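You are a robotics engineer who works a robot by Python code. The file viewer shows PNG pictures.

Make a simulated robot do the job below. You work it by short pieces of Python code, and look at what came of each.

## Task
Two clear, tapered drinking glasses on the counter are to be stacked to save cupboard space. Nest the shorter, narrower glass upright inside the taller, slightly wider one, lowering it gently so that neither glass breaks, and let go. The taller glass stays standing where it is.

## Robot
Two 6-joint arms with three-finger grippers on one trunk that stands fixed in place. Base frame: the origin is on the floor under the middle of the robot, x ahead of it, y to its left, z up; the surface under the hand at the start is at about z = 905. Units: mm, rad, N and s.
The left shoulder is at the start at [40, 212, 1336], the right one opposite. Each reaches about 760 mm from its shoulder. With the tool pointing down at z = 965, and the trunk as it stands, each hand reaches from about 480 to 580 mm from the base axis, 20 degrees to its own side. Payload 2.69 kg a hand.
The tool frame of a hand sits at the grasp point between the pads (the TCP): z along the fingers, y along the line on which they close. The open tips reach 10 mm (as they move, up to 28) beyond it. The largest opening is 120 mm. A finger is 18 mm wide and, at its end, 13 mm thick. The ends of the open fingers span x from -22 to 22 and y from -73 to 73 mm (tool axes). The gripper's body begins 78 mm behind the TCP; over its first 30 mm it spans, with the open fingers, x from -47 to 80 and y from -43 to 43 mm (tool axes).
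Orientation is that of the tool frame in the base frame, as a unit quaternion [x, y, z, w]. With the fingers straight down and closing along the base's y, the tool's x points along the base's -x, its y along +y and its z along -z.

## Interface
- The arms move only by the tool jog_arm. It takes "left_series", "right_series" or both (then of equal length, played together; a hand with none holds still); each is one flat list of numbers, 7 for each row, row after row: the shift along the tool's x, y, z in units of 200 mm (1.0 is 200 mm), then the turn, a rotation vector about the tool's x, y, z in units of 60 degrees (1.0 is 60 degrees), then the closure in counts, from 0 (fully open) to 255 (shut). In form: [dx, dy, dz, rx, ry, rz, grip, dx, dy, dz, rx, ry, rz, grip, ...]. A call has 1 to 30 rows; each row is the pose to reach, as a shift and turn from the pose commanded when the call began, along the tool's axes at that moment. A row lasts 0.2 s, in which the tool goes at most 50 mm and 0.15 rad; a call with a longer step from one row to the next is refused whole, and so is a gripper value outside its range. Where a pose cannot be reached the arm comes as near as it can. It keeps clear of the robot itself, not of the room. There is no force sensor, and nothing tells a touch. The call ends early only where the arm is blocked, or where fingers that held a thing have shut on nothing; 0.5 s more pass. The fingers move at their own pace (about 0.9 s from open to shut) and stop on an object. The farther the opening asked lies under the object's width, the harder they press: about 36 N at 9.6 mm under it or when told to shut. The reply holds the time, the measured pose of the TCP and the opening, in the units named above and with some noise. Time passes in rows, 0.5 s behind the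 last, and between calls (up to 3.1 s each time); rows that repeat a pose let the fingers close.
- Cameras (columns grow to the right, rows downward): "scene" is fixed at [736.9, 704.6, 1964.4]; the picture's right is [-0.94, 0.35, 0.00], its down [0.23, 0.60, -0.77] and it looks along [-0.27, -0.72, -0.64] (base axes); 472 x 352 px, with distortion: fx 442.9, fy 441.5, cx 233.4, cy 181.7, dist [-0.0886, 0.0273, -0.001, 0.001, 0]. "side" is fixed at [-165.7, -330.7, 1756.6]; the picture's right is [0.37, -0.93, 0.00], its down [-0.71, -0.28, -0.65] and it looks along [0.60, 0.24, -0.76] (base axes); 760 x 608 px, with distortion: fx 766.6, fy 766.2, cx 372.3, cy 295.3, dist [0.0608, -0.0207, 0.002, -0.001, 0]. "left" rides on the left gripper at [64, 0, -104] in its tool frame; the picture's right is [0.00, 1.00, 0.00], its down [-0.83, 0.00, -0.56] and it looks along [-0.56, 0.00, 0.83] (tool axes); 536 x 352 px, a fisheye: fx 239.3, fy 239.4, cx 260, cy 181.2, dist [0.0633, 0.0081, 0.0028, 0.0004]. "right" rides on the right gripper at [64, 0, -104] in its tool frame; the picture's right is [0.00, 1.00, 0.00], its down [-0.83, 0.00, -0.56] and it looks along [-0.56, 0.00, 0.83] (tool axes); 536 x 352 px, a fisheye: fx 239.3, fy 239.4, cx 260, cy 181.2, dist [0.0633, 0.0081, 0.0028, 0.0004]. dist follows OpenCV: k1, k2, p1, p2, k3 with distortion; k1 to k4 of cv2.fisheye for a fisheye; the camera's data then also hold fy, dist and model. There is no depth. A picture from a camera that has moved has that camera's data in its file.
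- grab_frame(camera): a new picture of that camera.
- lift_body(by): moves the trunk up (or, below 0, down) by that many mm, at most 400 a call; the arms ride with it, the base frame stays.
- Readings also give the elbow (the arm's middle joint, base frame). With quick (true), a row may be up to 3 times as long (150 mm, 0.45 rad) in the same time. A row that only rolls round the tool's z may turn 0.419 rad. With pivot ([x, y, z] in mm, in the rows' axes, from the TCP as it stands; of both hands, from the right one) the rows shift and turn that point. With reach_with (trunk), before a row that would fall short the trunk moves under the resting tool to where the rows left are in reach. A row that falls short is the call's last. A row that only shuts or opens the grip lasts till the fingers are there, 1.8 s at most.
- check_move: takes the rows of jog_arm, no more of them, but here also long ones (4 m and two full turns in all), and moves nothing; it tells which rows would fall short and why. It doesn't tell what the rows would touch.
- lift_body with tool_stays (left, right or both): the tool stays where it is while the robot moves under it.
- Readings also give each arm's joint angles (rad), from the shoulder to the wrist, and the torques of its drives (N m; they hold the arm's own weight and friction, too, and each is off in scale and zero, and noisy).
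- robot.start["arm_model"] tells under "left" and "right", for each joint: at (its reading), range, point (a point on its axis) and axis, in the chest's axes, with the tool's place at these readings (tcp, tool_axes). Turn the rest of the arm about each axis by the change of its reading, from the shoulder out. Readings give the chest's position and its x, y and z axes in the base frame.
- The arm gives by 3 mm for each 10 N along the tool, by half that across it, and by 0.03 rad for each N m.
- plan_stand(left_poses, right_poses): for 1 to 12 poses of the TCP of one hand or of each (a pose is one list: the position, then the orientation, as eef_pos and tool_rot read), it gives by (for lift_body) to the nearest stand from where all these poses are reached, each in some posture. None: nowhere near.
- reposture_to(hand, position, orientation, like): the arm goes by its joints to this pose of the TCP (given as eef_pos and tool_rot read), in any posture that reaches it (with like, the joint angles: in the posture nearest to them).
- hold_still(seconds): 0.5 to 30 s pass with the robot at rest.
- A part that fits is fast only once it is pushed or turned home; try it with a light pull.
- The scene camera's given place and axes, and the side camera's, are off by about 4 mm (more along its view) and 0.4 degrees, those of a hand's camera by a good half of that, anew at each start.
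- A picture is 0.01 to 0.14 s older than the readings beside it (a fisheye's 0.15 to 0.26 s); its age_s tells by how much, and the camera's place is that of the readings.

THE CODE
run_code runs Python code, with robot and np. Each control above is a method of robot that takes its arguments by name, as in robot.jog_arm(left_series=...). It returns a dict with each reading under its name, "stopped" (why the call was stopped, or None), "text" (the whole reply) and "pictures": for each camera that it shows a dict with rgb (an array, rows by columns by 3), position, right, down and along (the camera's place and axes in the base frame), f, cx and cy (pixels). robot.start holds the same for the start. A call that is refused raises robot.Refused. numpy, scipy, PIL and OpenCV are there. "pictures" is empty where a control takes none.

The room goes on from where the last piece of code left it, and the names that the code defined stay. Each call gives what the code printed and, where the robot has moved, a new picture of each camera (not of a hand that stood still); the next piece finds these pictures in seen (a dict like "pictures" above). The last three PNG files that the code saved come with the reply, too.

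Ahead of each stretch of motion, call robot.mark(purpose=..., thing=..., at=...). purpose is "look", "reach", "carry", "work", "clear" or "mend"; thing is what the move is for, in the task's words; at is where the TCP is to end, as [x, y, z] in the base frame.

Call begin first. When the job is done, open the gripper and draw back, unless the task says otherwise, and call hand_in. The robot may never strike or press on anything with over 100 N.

Request:
begin()

```text
The code runs in /workdir/runs/start0.
clock: 0.0
left_eef_pos: [551.8, 212.3, 1048.2]
left_tool_rot: [-0.001, 1.0, 0.0, 0.0]
left_width: 119.9
left_joint angles: [1.108, 0.0, 0.0, 0.745, 0.0, -1.852, 0.0]
left_joint torques: [15.3, 1.19, -0.04, 6.62, 0.19, -0.1, -0.13]
left_elbow: [313.7, 213.4, 1229.9]
right_eef_pos: [343.6, -333.5, 1206.2]
right_tool_rot: [0.0, 1.0, 0.001, 0.0]
right_width: 120.0
right_joint angles: [-0.332, 2.56, 0.0, 1.993, -0.723, 0.899, -2.852]
right_joint torques: [9.23, 7.19, 0.47, -4.78, 0.0, 0.03, 0.02]
right_elbow: [146.6, -372.9, 1556.4]
trunk travel left (down, up): [-462.0, 36.0]
chest position: [0.5, 0.7, 1336.4]
chest axes: [[1.0, -0.0002, -0.0002], [0.0002, 1.0, 0.0001], [0.0002, -0.0001, 1.0]]
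at 0 s; pictures: scene, right, left, side
```

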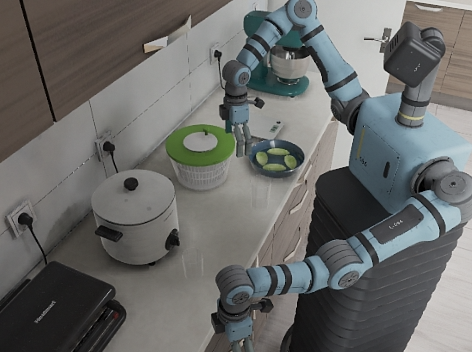

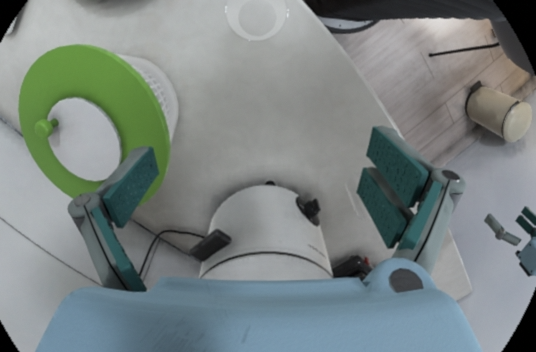

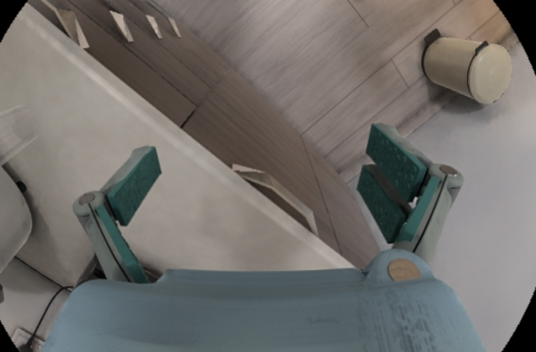

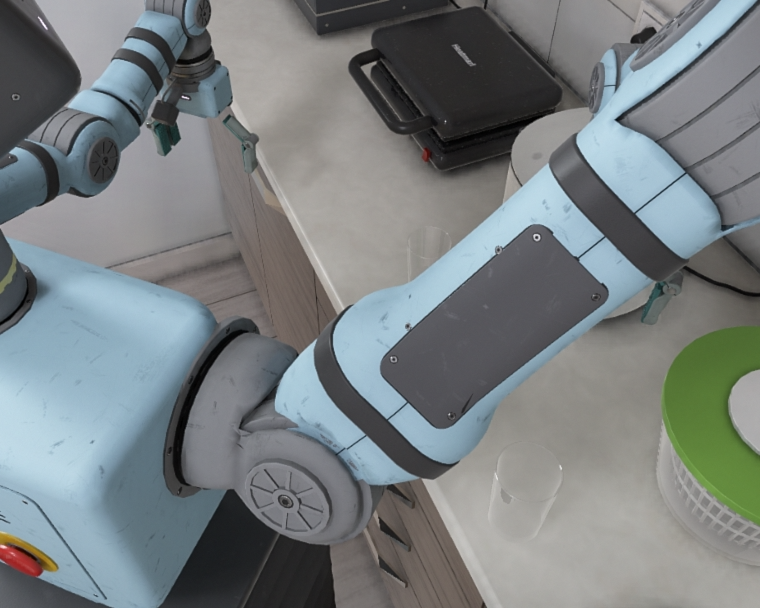

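```python
from PIL import Image
import cv2, json
print(robot.start.keys())
print(robot.start['arm_model'])
P=robot.start['pictures']
for k,v in P.items():
    print(k,{a:(b if a!='rgb' else b.shape) for a,b in v.items()})
def crop(img,x0,y0,x1,y1,s,name,stretch=False):
    c=img[y0:y1,x0:x1].astype(np.float32)
    if stretch:
        lo,hi=np.percentile(c,1),np.percentile(c,99.7)
        c=np.clip((c-lo)/(hi-lo),0,1)*255
    c=cv2.resize(c.astype(np.uint8),None,fx=s,fy=s,interpolation=cv2.INTER_CUBIC)
    Image.fromarray(c).save(name)
crop(P['scene']['rgb'],140,130,320,310,5,'a.png')
crop(P['side']['rgb'],450,410,610,570,6,'b.png',True)
crop(P['side']['rgb'],370,190,490,310,7,'c.png',True)
```

```text
dict_keys(['stopped', 'text', 'clock', 'left_eef_pos', 'left_tool_rot', 'left_width', 'left_joint angles', 'left_joint torques', 'left_elbow', 'right_eef_pos', 'right_tool_rot', 'right_width', 'right_joint angles', 'right_joint torques', 'right_elbow', 'trunk travel left (down, up)', 'chest position', 'chest axes', 'pictures', 'arm_model'])
{'left': {'at': [1.10759, 0.00017, 0.0, 0.74491, 0.00017, -1.85249, 0.00035], 'range': [[-1.15192, 2.96706], [-0.40143, 2.56563], [0.0, 0.0], [0.03491, 2.51327], [-2.86234, 2.86234], [-2.00713, 2.00713], [-3.00197, 3.00197]], 'point': [[39.7, 147.5, 0.1], [39.7, 212.2, 0.1], [118.4, 212.2, -39.2], [314.4, 212.2, -106.1], [395.5, 212.2, -111.4], [551.5, 212.2, -66.2], [551.5, 212.2, -121.2]], 'axis': [[0.0, -1.0, 0.0001], [0.4467, 0.0001, 0.8947], [0.0, 0.0, 0.0], [0.0001, -1.0, 0.0], [-0.9605, -0.0001, -0.2781], [0.0, -1.0, 0.0002], [-0.0002, 0.0002, 1.0]], 'slides': [False, False, False, False, False, False, False], 'tcp': [551.6, 212.2, -286.6], 'tool_axes': [[-1.0, -0.0004, -0.0002], [-0.0004, 1.0, -0.0002], [0.0002, -0.0002, -1.0]]},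 'right': {'at': [-0.33126, 2.56005, 0.0, 1.99386, -0.72187, 0.89815, -2.85117], 'range': [[-1.15192, 2.96706], [-0.40143, 2.56563], [0.0, 0.0], [0.03491, 2.51327], [-2.86234, 2.86234], [-2.00713, 2.00713], [-3.00197, 3.00197]], 'point': [[39.7, -147.3, 0.1], [39.7, -212.0, 0.1], [63.6, -260.3, 69.6], [145.5, -373.0, 222.8], [220.6, -369.6, 191.6], [342.5, -333.0, 90.8], [342.7, -332.8, 35.8]], 'axis': [[0.0, -1.0, 0.0001], [-0.9457, 0.0, 0.325], [0.0, 0.0, 0.0], [0.1785, 0.8356, 0.5195], [0.7508, 0.2255, -0.6208], [-0.2861, 0.9582, 0.002], [0.0022, 0.0027, -1.0]], 'slides': [False, False, False, False, False, False, False], 'tcp': [343.0, -332.4, -129.6], 'tool_axes': [[-1.0, 0.0002, -0.0022], [0.0002, 1.0, 0.0027], [0.0022, 0.0027, -1.0]]}}
scene {'position': array([ 736.9,  704.6, 1964.4]), 'right': array([-0.935 ,  0.3545,  0.    ]), 'down': array([ 0.2269,  0.5984, -0.7684]), 'along': array([-0.2724, -0.7185, -0.64  ]), 'f': 442.9, 'cx': 233.4, 'cy': 181.7, 'fy': 441.5, 'dist': array([-0.0886,  0.0273, -0.001 ,  0.001 ,  0.    ]), 'model': 'radial', 'age_s': 0.038, 'rgb': (352, 472, 3)}
right {'position': array([ 279.1, -332.1, 1309.8]), 'right': array([-0.0054,  1.    ,  0.0037]), 'down': array([0.8312, 0.0025, 0.5559]), 'along': array([ 0.5559,  0.006 , -0.8312]), 'f': 239.3, 'cx': 260.0, 'cy': 181.2, 'fy': 239.4, 'dist': array([0.0633, 0.0081, 0.0028, 0.0004]), 'model': 'fisheye', 'age_s': 0.228, 'rgb': (352, 536, 3)}
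left {'position': array([ 488. ,  211.7, 1153.9]), 'right': array([ 6.7e-03,  1.0e+00, -9.0e-04]), 'down': array([ 0.8306, -0.0051,  0.5568]), 'along': array([ 0.5568, -0.0045, -0.8306]), 'f': 239.3, 'cx': 260.0, 'cy': 181.2, 'fy': 239.4, 'dist': array([0.0633, 0.0081, 0.0028, 0.0004]), 'model': 'fisheye', 'age_s': 0.242, 'rgb': (352, 536, 3)}
side {'position': array([-165.7, -330.7, 1756.6]), 'right': array([ 0.3697, -0.9291,  0.    ]), 'down': array([-0.7068, -0.2813, -0.6491]), 'along': array([ 0.6031,  0.24  , -0.7607]), 'f': 766.6, 'cx': 372.3, 'cy': 295.3, 'fy': 766.2, 'dist': array([ 0.0608, -0.0207,  0.002 , -0.001 ,  0.    ]), 'model': 'radial', 'age_s': 0.05, 'rgb': (608, 760, 3)}
at 0 s; pictures: a.png, b.png, c.png
```

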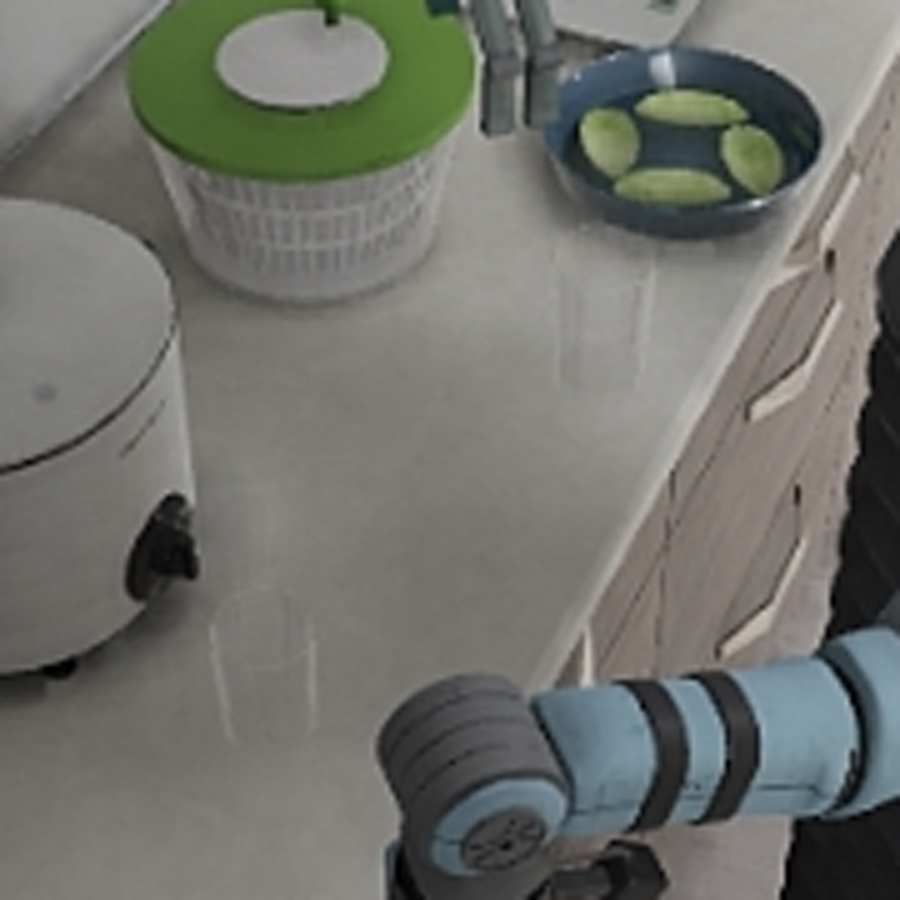

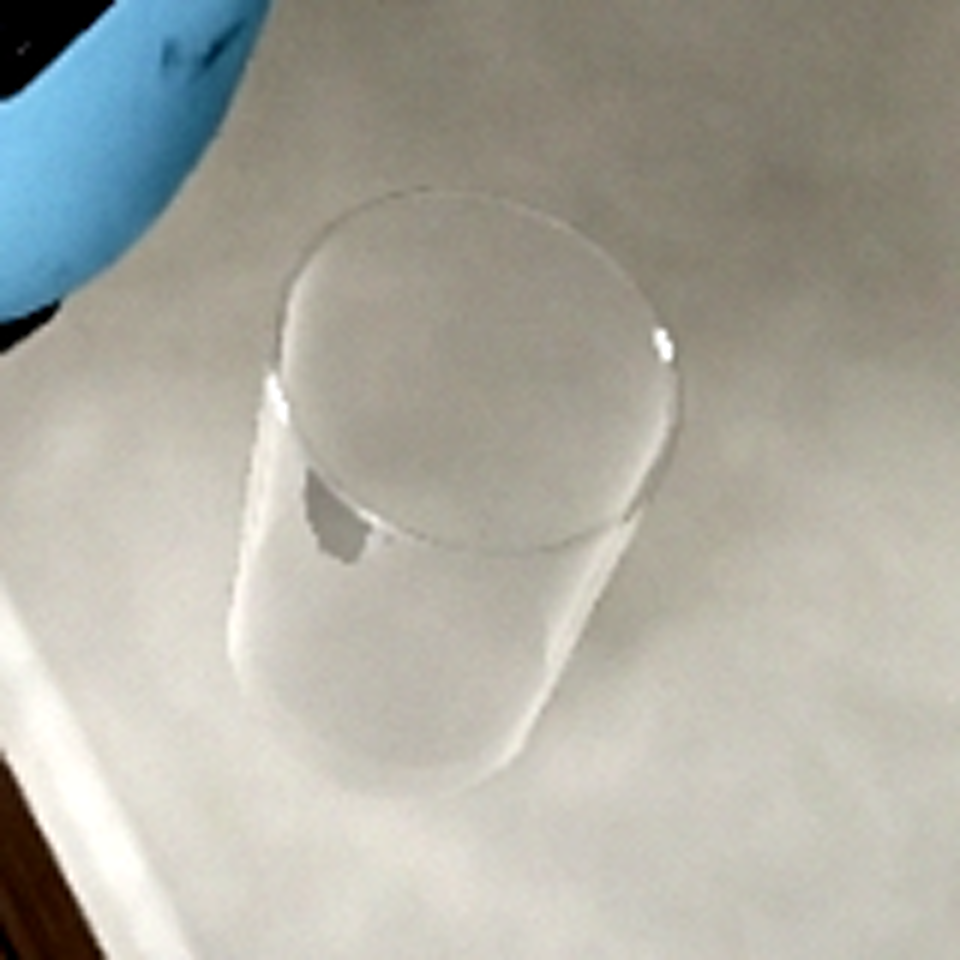

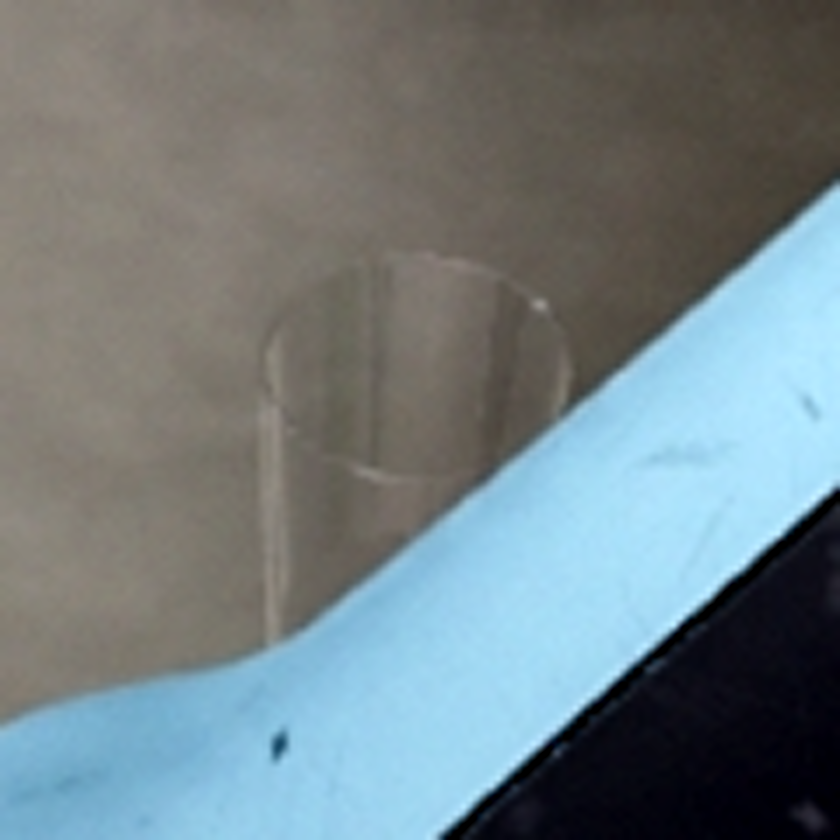

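```python
def avg(cam,n=8):
    ims=[];
    for i in range(n):
        r=robot.grab_frame(camera=cam); p=r['pictures'][cam]; ims.append(p['rgb'].astype(np.float32))
    p=dict(p); p['rgb']=np.mean(ims,0); return p
A={c:avg(c,10) for c in ['scene','side','right','left']}
def proj(p,X):
    X=np.atleast_2d(np.array(X,float))-p['position']
    Xc=np.stack([X@p['right'],X@p['down'],X@p['along']],1)
    if p['model']=='fisheye':
        r=np.hypot(Xc[:,0],Xc[:,1]); th=np.arctan2(r,Xc[:,2]); k=p['dist']
        td=th*(1+k[0]*th**2+k[1]*th**4+k[2]*th**6+k[3]*th**8)
        x=Xc[:,0]/np.maximum(r,1e-9)*td; y=Xc[:,1]/np.maximum(r,1e-9)*td
    else:
        a=Xc[:,0]/Xc[:,2]; b=Xc[:,1]/Xc[:,2]; k1,k2,p1,p2,k3=p['dist']; r2=a*a+b*b
        d=1+k1*r2+k2*r2**2+k3*r2**3
        x=a*d+2*p1*a*b+p2*(r2+2*a*a); y=b*d+p1*(r2+2*b*b)+2*p2*a*b
    return np.stack([p['f']*x+p['cx'],p['fy']*y+p['cy']],1)
def ray(p,uv):
    uv=np.atleast_2d(np.array(uv,float))
    K=np.array([[p['f'],0,p['cx']],[0,p['fy'],p['cy']],[0,0,1]])
    if p['model']=='fisheye':
        x=(uv[:,0]-p['cx'])/p['f']; y=(uv[:,1]-p['cy'])/p['fy']; td=np.hypot(x,y); th=td.copy(); k=p['dist']
        for i in range(30):
            f=th*(1+k[0]*th**2+k[1]*th**4+k[2]*th**6+k[3]*th**8)-td
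            df=1+3*k[0]*th**2+5*k[1]*th**4+7*k[2]*th**6+9*k[3]*th**8
            th-=f/df
        d=np.stack([np.sin(th)*x/td,np.sin(th)*y/td,np.cos(th)],1)
    else:
        u=cv2.undistortPoints(uv.reshape(-1,1,2),K,np.array(p['dist'])).reshape(-1,2)
        d=np.c_[u,np.ones(len(u))]
    R=np.stack([p['right'],p['down'],p['along']],0)
    d=d@R
    return d/np.linalg.norm(d,axis=1,keepdims=True)
def onz(p,uv,z):
    d=ray(p,uv); t=(z-p['position'][2])/d[:,2]
    return p['position']+d*t[:,None]
def tri(obs):
    M=np.zeros((3,3));b=np.zeros(3)
    for p,uv in obs:
        d=ray(p,uv)[0]; Q=np.eye(3)-np.outer(d,d); M+=Q; b+=Q@p['position']
    X=np.linalg.solve(M,b)
    return X,[proj(p,X)[0]-uv for p,uv in obs]
crop(A['scene']['rgb'],235,160,290,220,16,'a.png',True)
crop(A['scene']['rgb'],168,235,220,295,16,'b.png',True)
crop(A['right']['rgb'],205,0,305,60,10,'c.png',True)
print(tri([(A['side'],(450+478/6-.5,410+370/6-.5)),(A['scene'],(140+604/5-.5,130+255/5-.5))]))
print(tri([(A['side'],(370+417/7-.5,190+367/7-.5)),(A['scene'],(140+262/5-.5,130+628/5-.5))]))
```

```text
(array([ 250.01839787, -337.81846985, 1017.87366343]), [array([-4.49474912,  2.65758342]), array([-1.38476096, -0.86285052])])
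(array([ 554.35643647, -124.5211089 ,  993.26720033]), [array([-3.01075295,  1.94220303]), array([-1.40637649, -0.9782353 ])])
at 0 s; pictures: a.png, b.png, c.png
```

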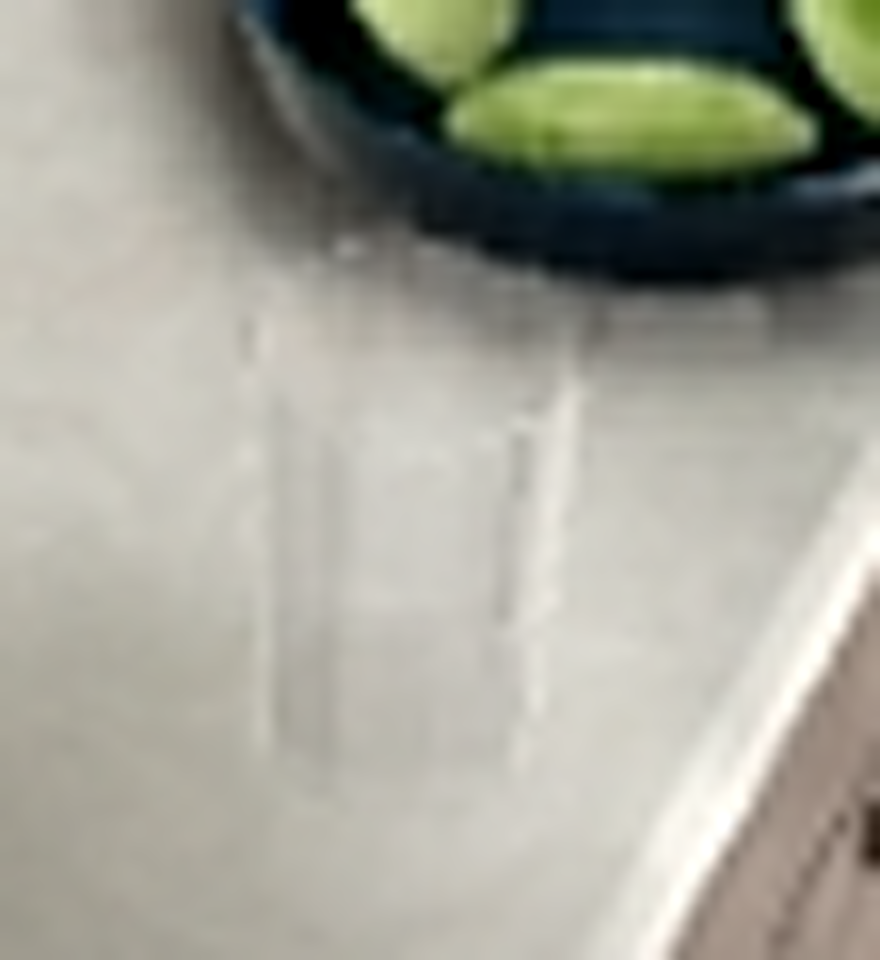

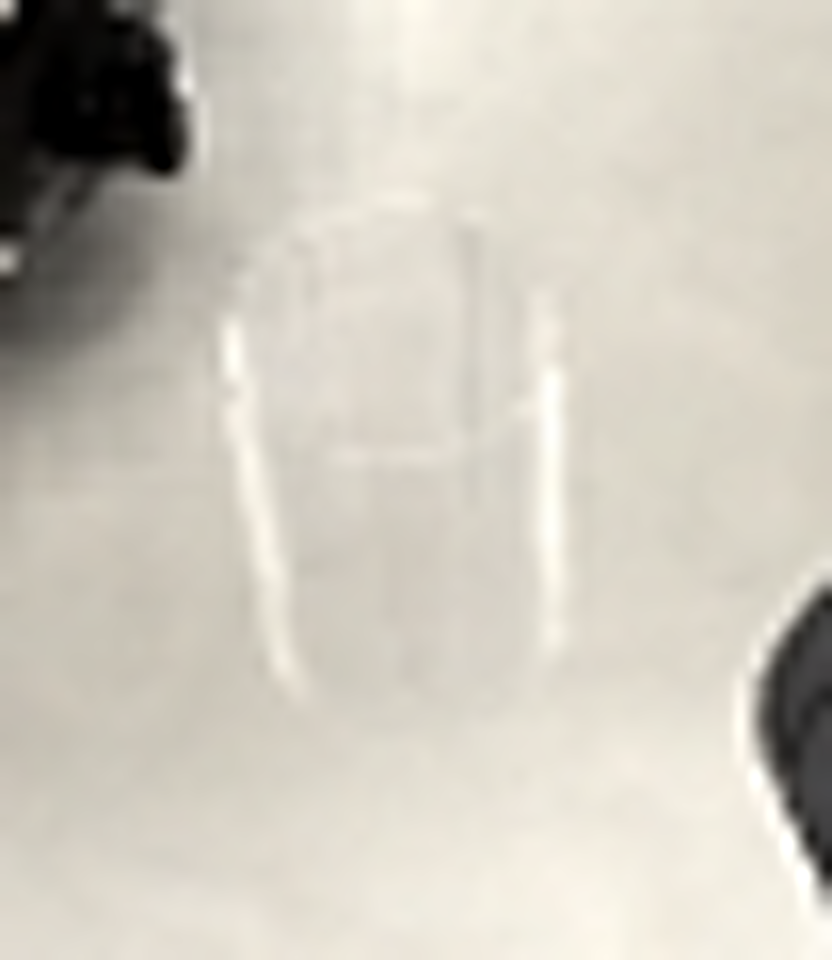

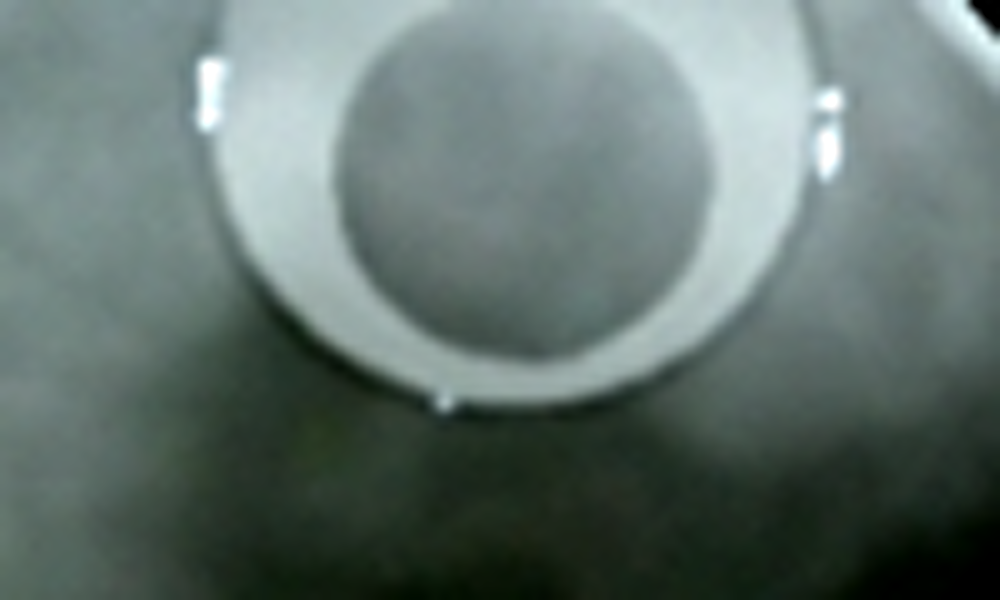

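```python
def hp(img,x0,y0,x1,y1,s,name,sig=4,gain=8,ov=None):
    g=img.astype(np.float32).mean(2); g=g-cv2.GaussianBlur(g,(0,0),sig)
    c=np.clip(128+gain*g[y0:y1,x0:x1],0,255).astype(np.uint8)
    c=cv2.resize(c,None,fx=s,fy=s,interpolation=cv2.INTER_CUBIC)
    c=cv2.cvtColor(c,cv2.COLOR_GRAY2RGB)
    if ov is not None:
        for pts,col in ov:
            for u,v in pts:
                cv2.circle(c,(int(round((u-x0+.5)*s-.5)),int(round((v-y0+.5)*s-.5))),1,col,-1)
    Image.fromarray(c).save(name)
hp(A['side']['rgb'],470,430,580,555,8,'a.png')
hp(A['side']['rgb'],395,215,465,295,12,'b.png')
hp(A['left']['rgb'],0,80,80,190,9,'c.png')
```

```text
at 0 s; pictures: a.png, b.png, c.png
```

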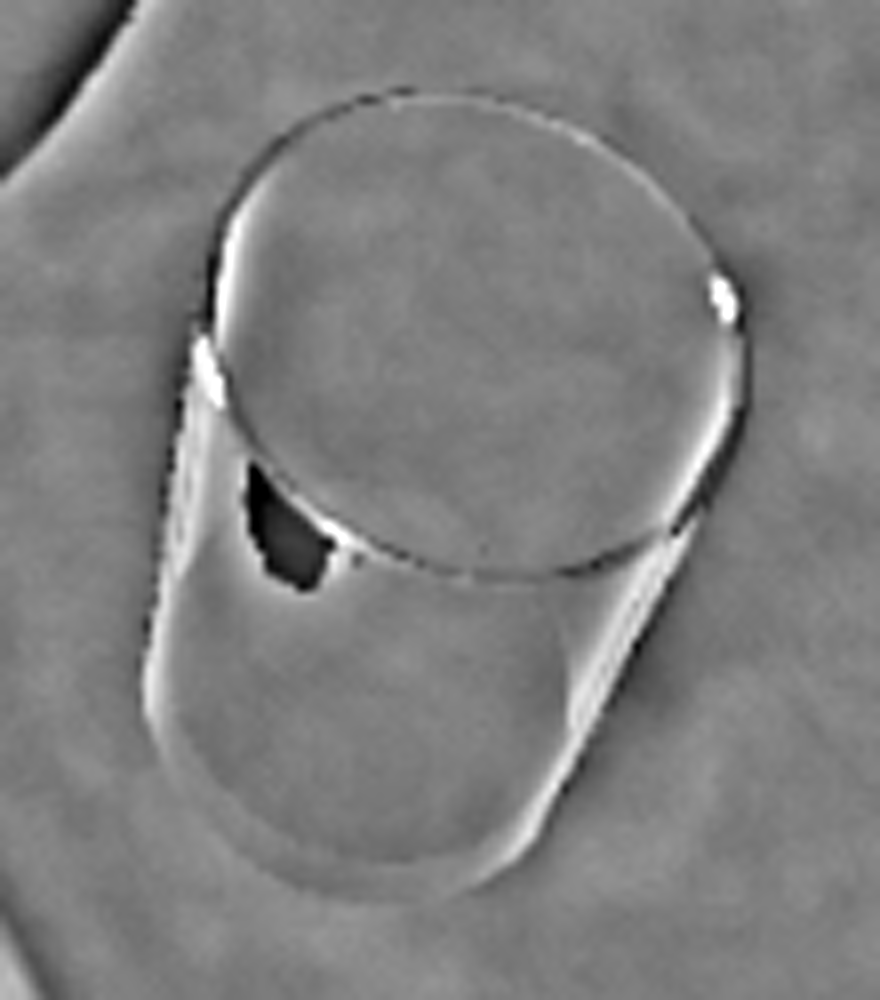

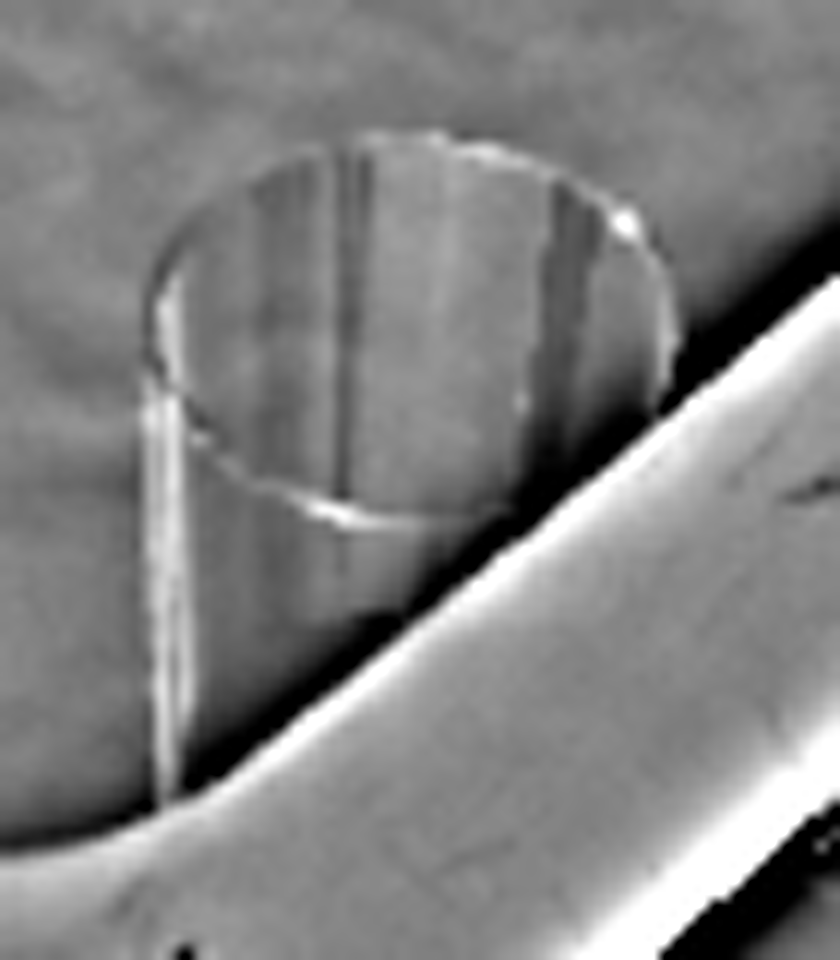

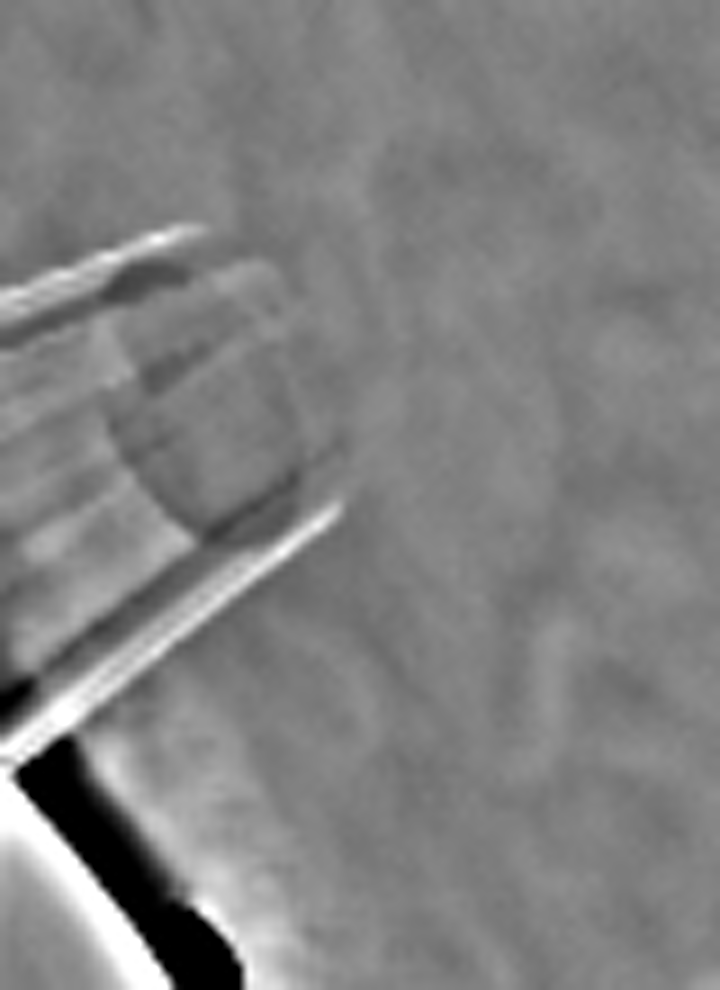

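```python
from scipy.optimize import least_squares
def un(pts,x0,y0,s): return (np.array(pts,float)+.5)/s-.5+[x0,y0]
def fitc(p,uv,z):
    Q=onz(p,uv,z)[:,:2]
    r=least_squares(lambda c:np.hypot(Q[:,0]-c[0],Q[:,1]-c[1])-c[2],[*Q.mean(0),30])
    return np.round(r.x,1),round(np.std(r.fun),2)
T_rim_side=un([(400,95),(500,104),(580,137),(660,195),(722,290),(747,380),(725,470),(670,535),(580,572),(470,578),(400,562),(330,528),(260,460),(210,370),(213,270),(250,182),(320,120)],470,430,8)
T_bot_side=un([(148,720),(180,790),(240,855),(310,890),(390,903),(470,890),(525,855)],470,430,8)
T_in_side=un([(175,710),(200,775),(260,830),(330,858),(400,865),(470,845),(530,800),(567,720),(565,650),(185,580)],470,430,8)
T_rim_r=un([(210,100),(225,215),(270,300),(350,370),(445,403),(530,412),(630,392),(720,340),(790,255),(828,150),(822,50)],205,0,10)
T_in_r=un([(335,180),(355,265),(420,333),(525,362),(620,338),(690,265),(715,170),(695,80),(640,12),(420,15),(360,80)],205,0,10)
S_rim_side=un([(400,135),(480,150),(560,180),(625,222),(665,280),(675,340),(660,410),(420,522),(335,512),(260,482),(195,435),(155,370),(150,310),(180,240),(250,180),(320,150)],395,215,12)
S_rim_sc=un([(400,200),(320,222),(255,275),(230,340),(260,420),(340,457),(420,456),(490,430),(545,380),(545,295),(480,218)],168,235,16)
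for z in [1005,1010,1015,1020,1025,1030]:
    print('Trim',z,fitc(A['side'],T_rim_side,z),fitc(A['right'],T_rim_r,z))
for z in [900,905,910,915,920,925]:
    print('Tbot',z,fitc(A['side'],T_bot_side,z),'in',fitc(A['side'],T_in_side,z),fitc(A['right'],T_in_r,z))
for z in [985,990,995,1000,1005]:
    print('Srim',z,fitc(A['side'],S_rim_side,z),fitc(A['scene'],S_rim_sc,z))
hp(A['right']['rgb'],320,150,400,230,12,'a.png')
crop(A['side']['rgb'],120,40,280,190,6,'b.png')
crop(A['scene']['rgb'],205,55,285,165,9,'c.png')
```

```text
Trim 1005 (array([ 261.8, -341.1,   35.6]), np.float64(0.46)) (array([ 248.3, -335.4,   35.7]), np.float64(0.25))
Trim 1010 (array([ 258.9, -341. ,   35.3]), np.float64(0.46)) (array([ 248.8, -335.4,   35.1]), np.float64(0.25))
Trim 1015 (array([ 256.1, -340.9,   35.1]), np.float64(0.46)) (array([ 249.3, -335.3,   34.5]), np.float64(0.24))
Trim 1020 (array([ 253.2, -340.9,   34.9]), np.float64(0.45)) (array([ 249.8, -335.3,   33.9]), np.float64(0.24))
Trim 1025 (array([ 250.4, -340.8,   34.6]), np.float64(0.45)) (array([ 250.3, -335.2,   33.4]), np.float64(0.23))
Trim 1030 (array([ 247.5, -340.7,   34.4]), np.float64(0.45)) (array([ 250.8, -335.2,   32.8]), np.float64(0.23))
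Tbot 900 (array([ 259.5, -341.2,   32. ]), np.float64(0.12)) in (array([ 262.4, -341. ,   29.3]), np.float64(0.59)) (array([ 247.4, -335.3,   29.9]), np.float64(0.41))
Tbot 905 (array([ 257. , -341.2,   31.8]), np.float64(0.12)) in (array([ 259.9, -341. ,   29.1]), np.float64(0.59)) (array([ 247.8, -335.2,   29.5]), np.float64(0.41))
Tbot 910 (array([ 254.5, -341.1,   31.6]), np.float64(0.12)) in (array([ 257.4, -340.9,   29. ]), np.float64(0.58)) (array([ 248.2, -335.2,   29.1]), np.float64(0.4))
Tbot 915 (array([ 252. , -341.1,   31.4]), np.float64(0.12)) in (array([ 254.9, -340.9,   28.8]), np.float64(0.58)) (array([ 248.6, -335.2,   28.8]), np.float64(0.4))
Tbot 920 (array([ 249.5, -341. ,   31.2]), np.float64(0.12)) in (array([ 252.4, -340.8,   28.6]), np.float64(0.58)) (array([ 249. , -335.1,   28.4]), np.float64(0.39))
Tbot 925 (array([ 247.1, -340.9,   31. ]), np.float64(0.12)) in (array([ 249.9, -340.7,   28.4]), np.float64(0.57)) (array([ 249.4, -335.1,   28. ]), np.float64(0.39))
Srim 985 (array([ 567.4, -124.8,   31.1]), np.float64(0.39)) (array([ 549.7, -126.1,   30.1]), np.float64(0.8))
Srim 990 (array([ 562.6, -126.1,   30.9]), np.float64(0.39)) (array([ 550.6, -121.9,   29.9]), np.float64(0.8))
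Srim 995 (array([ 557.9, -127.4,   30.7]), np.float64(0.38)) (array([ 551.6, -117.6,   29.8]), np.float64(0.8))
Srim 1000 (array([ 553.1, -128.8,   30.5]), np.float64(0.38)) (array([ 552.6, -113.4,   29.6]), np.float64(0.79))
Srim 1005 (array([ 548.4, -130.1,   30.3]), np.float64(0.38)) (array([ 553.5, -109.2,   29.4]), np.float64(0.79))
at 0 s; pictures: a.png, b.png, c.png
```

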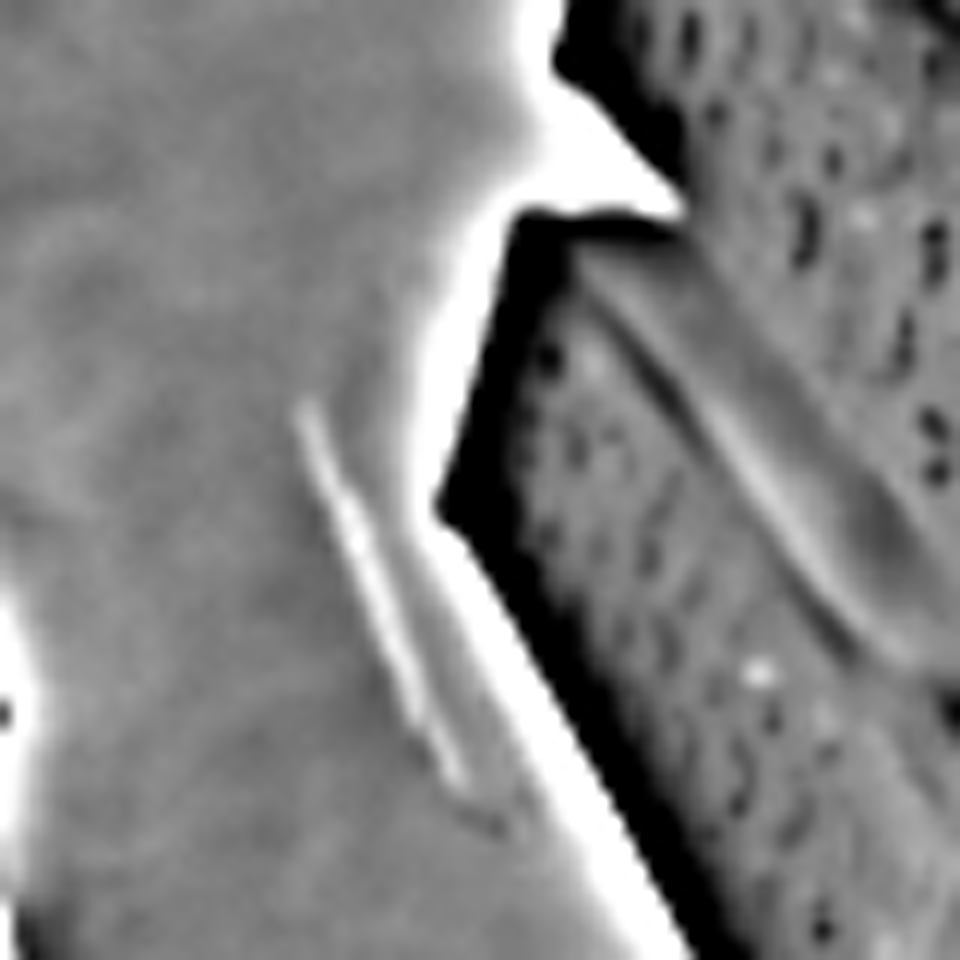

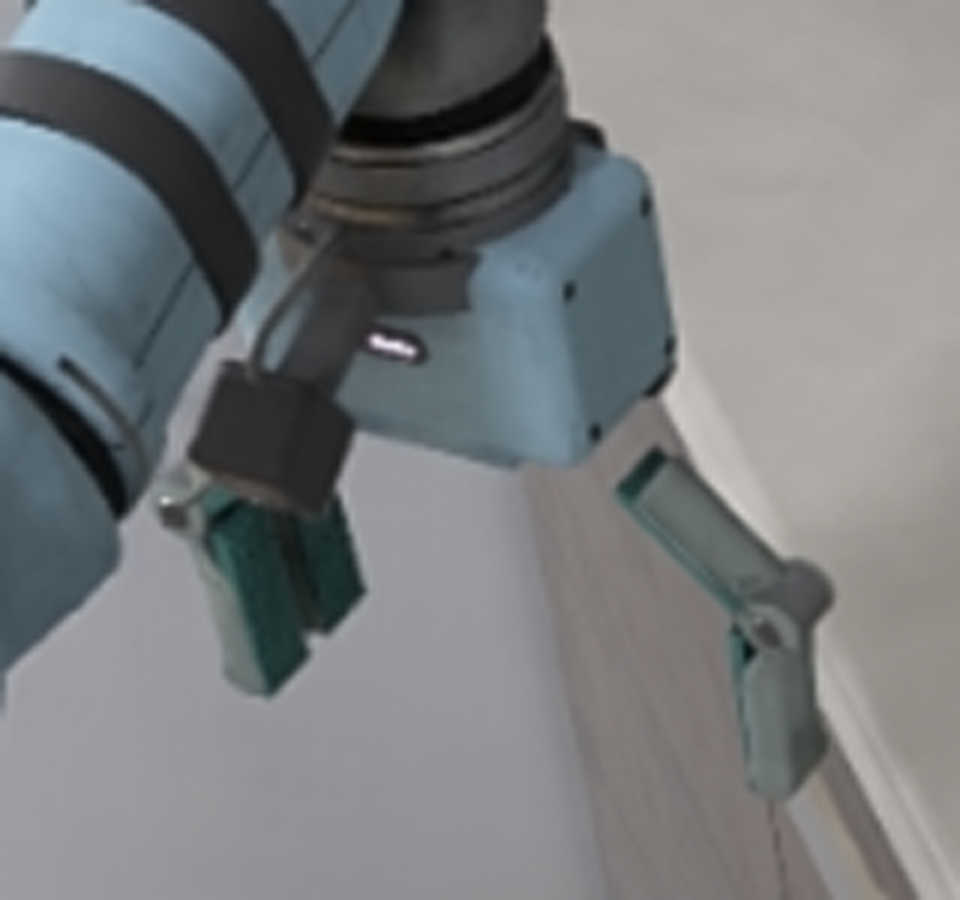

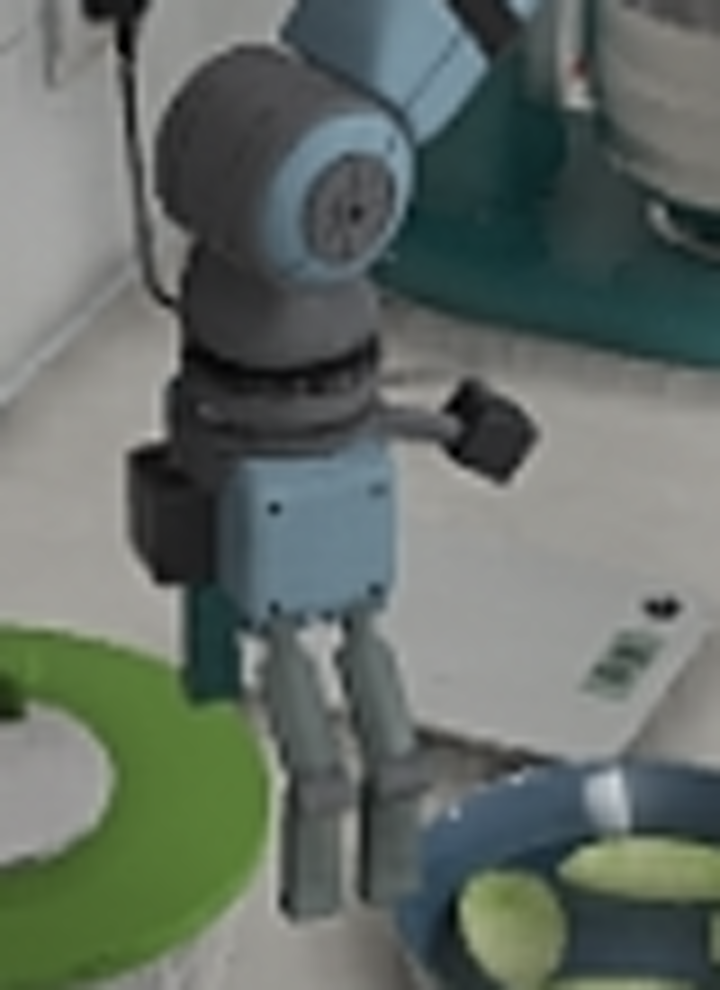

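```python
from scipy.spatial.transform import Rotation as Rot
AM=robot.start['arm_model']
def fk(hand,q,chest=np.array([0.5,0.7,1336.4]),allp=False):
    m=AM[hand]; R=np.eye(3); t=np.zeros(3); pts=[]
    for i in range(7):
        a=np.array(m['axis'][i]); p=np.array(m['point'][i])
        pts.append(R@p+t+chest)
        if np.linalg.norm(a)<.5: continue
        Ri=Rot.from_rotvec(a/np.linalg.norm(a)*(q[i]-m['at'][i])).as_matrix()
        t=R@(p-Ri@p)+t; R=R@Ri
    pos=R@np.array(m['tcp'])+t+chest; Rt=R@np.array(m['tool_axes']).T
    return (pos,Rt,pts) if allp else (pos,Rt)
def Rdown(yaw): return Rot.from_euler('z',yaw,degrees=True).as_matrix()@np.diag([-1.,1,-1])
idx=[0,1,3,4,5,6]
def ik(hand,pos,Rt,q0,chest=np.array([0.5,0.7,1336.4])):
    rg=np.array(AM[hand]['range'])[idx]
    def f(x):
        q=np.zeros(7); q[idx]=x; p,R=fk(hand,q,chest)
        return np.r_[p-pos,200*Rot.from_matrix(R@Rt.T).as_rotvec()]
    r=least_squares(f,np.clip(np.array(q0)[idx],rg[:,0]+1e-4,rg[:,1]-1e-4),bounds=(rg[:,0],rg[:,1]))
    q=np.zeros(7); q[idx]=r.x
    return q,np.linalg.norm(r.fun)
qr=np.array(robot.start['right_joint angles'])
rng=np.random.default_rng(0)
def allik(hand,pos,Rt,dz=0,n=14):
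    rg=np.array(AM[hand]['range']); out=[]
    for i in range(n):
        q,e=ik(hand,np.array(pos,float),Rt,qr if i==0 else rng.uniform(rg[:,0],rg[:,1]),np.array([0.5,0.7,1336.4+dz]))
        if e<0.5 and not any(np.abs(q-o).max()<.05 for o in out): out.append(q)
    return out
np.set_printoptions(precision=2,suppress=True,linewidth=150)
for dz in [0,-100,-200,-300]:
  for pos in [(554,-124,995),(554,-124,1110),(250,-337,1120),(250,-337,1000)]:
    print(dz,pos,[o for o in allik('right',pos,Rdown(0),dz)])
qd=[0,1,0,0]
print(robot.plan_stand(right_poses=[[554,-124,995]+qd,[554,-124,1110]+qd,[250,-337,1120]+qd,[250,-337,1000]+qd])['text'])
```

```text
0 (554, -124, 995) [array([ 1.24, -0.16,  0.  ,  0.21, -0.05, -1.46,  0.16])]
0 (554, -124, 1110) [array([ 1.26, -0.18,  0.  ,  0.66, -0.06, -1.92,  0.15])]
0 (250, -337, 1120) [array([-0.17,  1.88,  0.  ,  2.42, -1.5 ,  1.23, -2.28]), array([-0.17,  1.88,  0.  ,  2.42,  1.64, -1.22,  0.87]), array([ 0.21,  1.26,  0.  ,  2.42,  1.53, -1.94,  0.88])]
0 (250, -337, 1000) [array([-0.88,  2.18,  0.  ,  2.31, -2.01,  0.62, -1.88]), array([-0.13,  0.96,  0.  ,  2.31, -2.13,  1.86, -2.53]), array([-0.13,  0.96,  0.  ,  2.31,  1.01, -1.86,  0.61]), array([-0.88,  2.18,  0.  ,  2.31,  1.13, -0.62,  1.26])]
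-100 (554, -124, 995) [array([ 1.23, -0.18,  0.  ,  0.66, -0.06, -1.89,  0.15])]
-100 (554, -124, 1110) []
-100 (250, -337, 1120) [array([ 0.11,  2.14,  0.  ,  2.33, -1.07,  1.28, -2.49]), array([ 0.11,  2.14,  0.  ,  2.33,  2.08, -1.28,  0.65])]
-100 (250, -337, 1000) [array([-0.27,  1.89,  0.  ,  2.42, -1.58,  1.16, -2.25]), array([ 0.12,  1.25,  0.  ,  2.42,  1.45, -1.89,  0.85]), array([ 0.12,  1.26,  0.  ,  2.42, -1.69,  1.89, -2.29]), array([-0.28,  1.89,  0.  ,  2.42,  1.57, -1.15,  0.89])]
-200 (554, -124, 995) []
-200 (554, -124, 1110) []
-200 (250, -337, 1120) [array([ 0.22,  2.46,  0.  ,  2.09, -0.68,  1.38, -2.82]), array([ 0.22,  2.46,  0.  ,  2.09,  2.46, -1.38,  0.33])]
-200 (250, -337, 1000) [array([ 0.07,  2.07,  0.  ,  2.36, -1.16,  1.28, -2.43]), array([ 0.07,  2.07,  0.  ,  2.36,  1.99, -1.28,  0.71])]
-300 (554, -124, 995) []
-300 (554, -124, 1110) []
-300 (250, -337, 1120) []
-300 (250, -337, 1000) [array([ 0.21,  2.4 ,  0.  ,  2.15, -0.75,  1.35, -2.75]), array([ 0.2 ,  2.4 ,  0.  ,  2.15,  2.4 , -1.35,  0.39])]
by: None
at 0 s; pictures: scene, side
```

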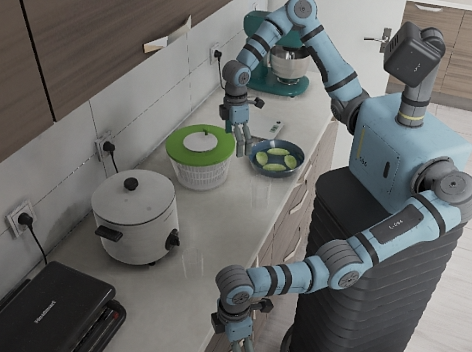

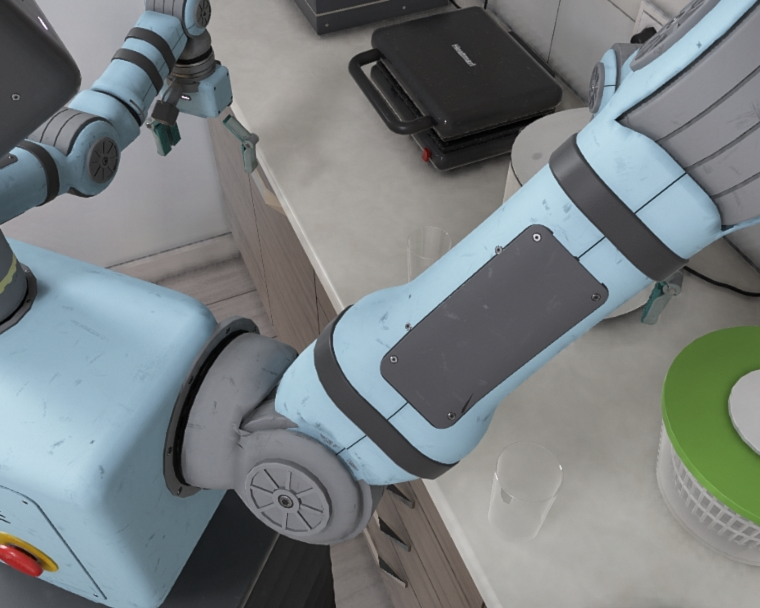

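```python
def quat(R): return [float(x) for x in Rot.from_matrix(R).as_quat()]
for pos in [(554,-124,990),(554,-124,1010),(554,-124,1040),(554,-124,1070),(554,-124,1110),(250,-337,1120),(250,-337,1100),(250,-337,1050),(250,-337,1000)]:
    print(pos,[robot.plan_stand(right_poses=[list(pos)+quat(Rdown(y))])['text'] for y in (0,45,-45,90)])
# map branch A
def ikA(pos,Rt,dz=0):
    best=None
    for q0 in ([1.0,0.0,0,0.8,0,-1.8,0.1],[0.3,0.7,0,2.0,0.8,-1.9,0.5]):
        rg=np.array(AM['right']['range'])[idx].copy(); rg[4]=[-3,0]; rg[1,1]=1.57
        def f(x):
            q=np.zeros(7); q[idx]=x; p,R=fk('right',q,np.array([0.5,0.7,1336.4+dz]))
            return np.r_[p-pos,200*Rot.from_matrix(R@Rt.T).as_rotvec()]
        r=least_squares(f,np.array(q0)[idx],bounds=(rg[:,0],rg[:,1]))
        if np.linalg.norm(r.fun)<.5:
            q=np.zeros(7); q[idx]=r.x; return q
    return None
for z in (990,1030,1110):
  for dz in (0,36):
    print(z,dz)
    for s in np.linspace(0,1,9):
        p=np.array([554,-124,z])*(1-s)+np.array([250,-337,z])*s
        print('  ',p,ikA(p,Rdown(0),dz))
```

```text
(554, -124, 990) ['by: None', 'by: None', 'by: None', 'by: None']
(554, -124, 1010) ['by: None', 'by: None', 'by: None', 'by: None']
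(554, -124, 1040) ['by: None', 'by: None', 'by: None', 'by: None']
(554, -124, 1070) ['by: None', 'by: None', 'by: None', 'by: None']
(554, -124, 1110) ['by: None', 'by: None', 'by: None', 'by: None']
(250, -337, 1120) ['by: 0.0', 'by: 0.0', 'by: 0.0', 'by: 0.0']
(250, -337, 1100) ['by: 0.0', 'by: 0.0', 'by: 0.0', 'by: 0.0']
(250, -337, 1050) ['by: 0.0', 'by: 0.0', 'by: 0.0', 'by: 0.0']
(250, -337, 1000) ['by: 0.0', 'by: 0.0', 'by: 0.0', 'by: 0.0']
990 0
   [ 554. -124.  990.] None
   [ 516.   -150.62  990.  ] [ 0.87 -0.14  0.    0.98 -0.09 -1.85  0.08]
   [ 478.   -177.25  990.  ] [ 0.71 -0.09  0.    1.31 -0.08 -2.02  0.03]
   [ 440.   -203.88  990.  ] [ 0.58 -0.02  0.    1.56 -0.02 -2.13  0.  ]
   [ 402.  -230.5  990. ] [ 0.46  0.07  0.    1.76  0.08 -2.22  0.02]
   [ 364.   -257.12  990.  ] [ 0.35  0.2   0.    1.93  0.24 -2.28  0.09]
   [ 326.   -283.75  990.  ] [ 0.23  0.37  0.    2.08  0.47 -2.27  0.23]
   [ 288.   -310.38  990.  ] [ 0.08  0.6   0.    2.2   0.73 -2.15  0.41]
   [ 250. -337.  990.] [-0.15  0.93  0.    2.29  0.97 -1.86  0.58]
990 36
   [ 554. -124.  990.] None
   [ 516.   -150.62  990.  ] [ 0.85 -0.13  0.    0.87 -0.09 -1.72  0.09]
   [ 478.   -177.25  990.  ] [ 0.67 -0.09  0.    1.22 -0.07 -1.89  0.03]
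   [ 440.   -203.88  990.  ] [ 0.53 -0.02  0.    1.48 -0.02 -2.01  0.  ]
   [ 402.  -230.5  990. ] [ 0.41  0.07  0.    1.69  0.07 -2.09  0.01]
   [ 364.   -257.12  990.  ] [ 0.29  0.18  0.    1.86  0.21 -2.14  0.06]
   [ 326.   -283.75  990.  ] [ 0.16  0.34  0.    2.    0.4  -2.14  0.17]
   [ 288.   -310.38  990.  ] [ 0.01  0.54  0.    2.12  0.62 -2.05  0.31]
   [ 250. -337.  990.] [-0.19  0.81  0.    2.21  0.82 -1.83  0.46]
1030 0
   [ 554. -124. 1030.] [ 1.17 -0.17  0.    0.53 -0.07 -1.7   0.15]
   [ 516.   -150.62 1030.  ] [ 0.91 -0.14  0.    1.06 -0.09 -1.98  0.07]
   [ 478.   -177.25 1030.  ] [ 0.76 -0.09  0.    1.38 -0.08 -2.14  0.02]
   [ 440.   -203.88 1030.  ] [ 0.65 -0.02  0.    1.62 -0.03 -2.26 -0.  ]
   [ 402.  -230.5 1030. ] [ 0.54  0.07  0.    1.82  0.09 -2.36  0.03]
   [ 364.   -257.12 1030.  ] [ 0.44  0.21  0.    1.99  0.29 -2.42  0.13]
   [ 326.   -283.75 1030.  ] [ 0.32  0.4   0.    2.14  0.58 -2.41  0.32]
   [ 288.   -310.38 1030.  ] [ 0.17  0.66  0.    2.26  0.89 -2.26  0.53]
   [ 250. -337. 1030.] [-0.08  1.06  0.    2.36  1.14 -1.86  0.7 ]
1030 36
   [ 554. -124. 1030.] [ 1.24 -0.16  0.    0.21 -0.05 -1.45  0.16]
   [ 516.   -150.62 1030.  ] [ 0.87 -0.14  0.    0.99 -0.09 -1.87  0.08]
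   [ 478.   -177.25 1030.  ] [ 0.71 -0.09  0.    1.32 -0.08 -2.03  0.03]
   [ 440.   -203.88 1030.  ] [ 0.58 -0.02  0.    1.56 -0.02 -2.15  0.  ]
   [ 402.  -230.5 1030. ] [ 0.47  0.07  0.    1.77  0.08 -2.24  0.02]
   [ 364.   -257.12 1030.  ] [ 0.36  0.2   0.    1.94  0.25 -2.29  0.09]
   [ 326.   -283.75 1030.  ] [ 0.24  0.37  0.    2.09  0.48 -2.28  0.24]
   [ 288.   -310.38 1030.  ] [ 0.09  0.61  0.    2.21  0.75 -2.16  0.42]
   [ 250. -337. 1030.] [-0.14  0.94  0.    2.3   0.99 -1.86  0.59]
1110 0
   [ 554. -124. 1110.] [ 1.26 -0.18  0.    0.66 -0.06 -1.92  0.15]
   [ 516.   -150.62 1110.  ] [ 1.05 -0.15  0.    1.13 -0.09 -2.18  0.08]
   [ 478.   -177.25 1110.  ] [ 0.92 -0.1   0.    1.43 -0.08 -2.35  0.02]
   [ 440.   -203.88 1110.  ] [ 0.82 -0.03  0.    1.67 -0.03 -2.49 -0.  ]
   [ 402.  -230.5 1110. ] [ 0.74  0.08  0.    1.87  0.11 -2.61  0.05]
   [ 364.   -257.12 1110.  ] [ 0.66  0.22  0.    2.05  0.41 -2.69  0.23]
   [ 326.   -283.75 1110.  ] [ 0.57  0.43  0.    2.2   0.85 -2.66  0.55]
   [ 288.   -310.38 1110.  ] [ 0.45  0.72  0.    2.32  1.25 -2.46  0.8 ]
   [ 250. -337. 1110.] [ 0.16  1.26  0.    2.42  1.49 -1.91  0.86]
1110 36
   [ 554. -124. 1110.] [ 1.2  -0.18  0.    0.64 -0.07 -1.84  0.15]
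   [ 516.   -150.62 1110.  ] [ 0.98 -0.14  0.    1.12 -0.09 -2.1   0.07]
   [ 478.   -177.25 1110.  ] [ 0.84 -0.1   0.    1.42 -0.08 -2.26  0.02]
   [ 440.   -203.88 1110.  ] [ 0.74 -0.03  0.    1.66 -0.03 -2.39 -0.  ]
   [ 402.  -230.5 1110. ] [ 0.64  0.08  0.    1.86  0.1  -2.5   0.04]
   [ 364.   -257.12 1110.  ] [ 0.55  0.22  0.    2.04  0.35 -2.57  0.18]
   [ 326.   -283.75 1110.  ] [ 0.45  0.42  0.    2.19  0.72 -2.55  0.43]
   [ 288.   -310.38 1110.  ] [ 0.31  0.7   0.    2.31  1.08 -2.37  0.67]
   [ 250. -337. 1110.] [ 0.03  1.2   0.    2.41  1.34 -1.86  0.81]
at 0 s; pictures: scene, side
```

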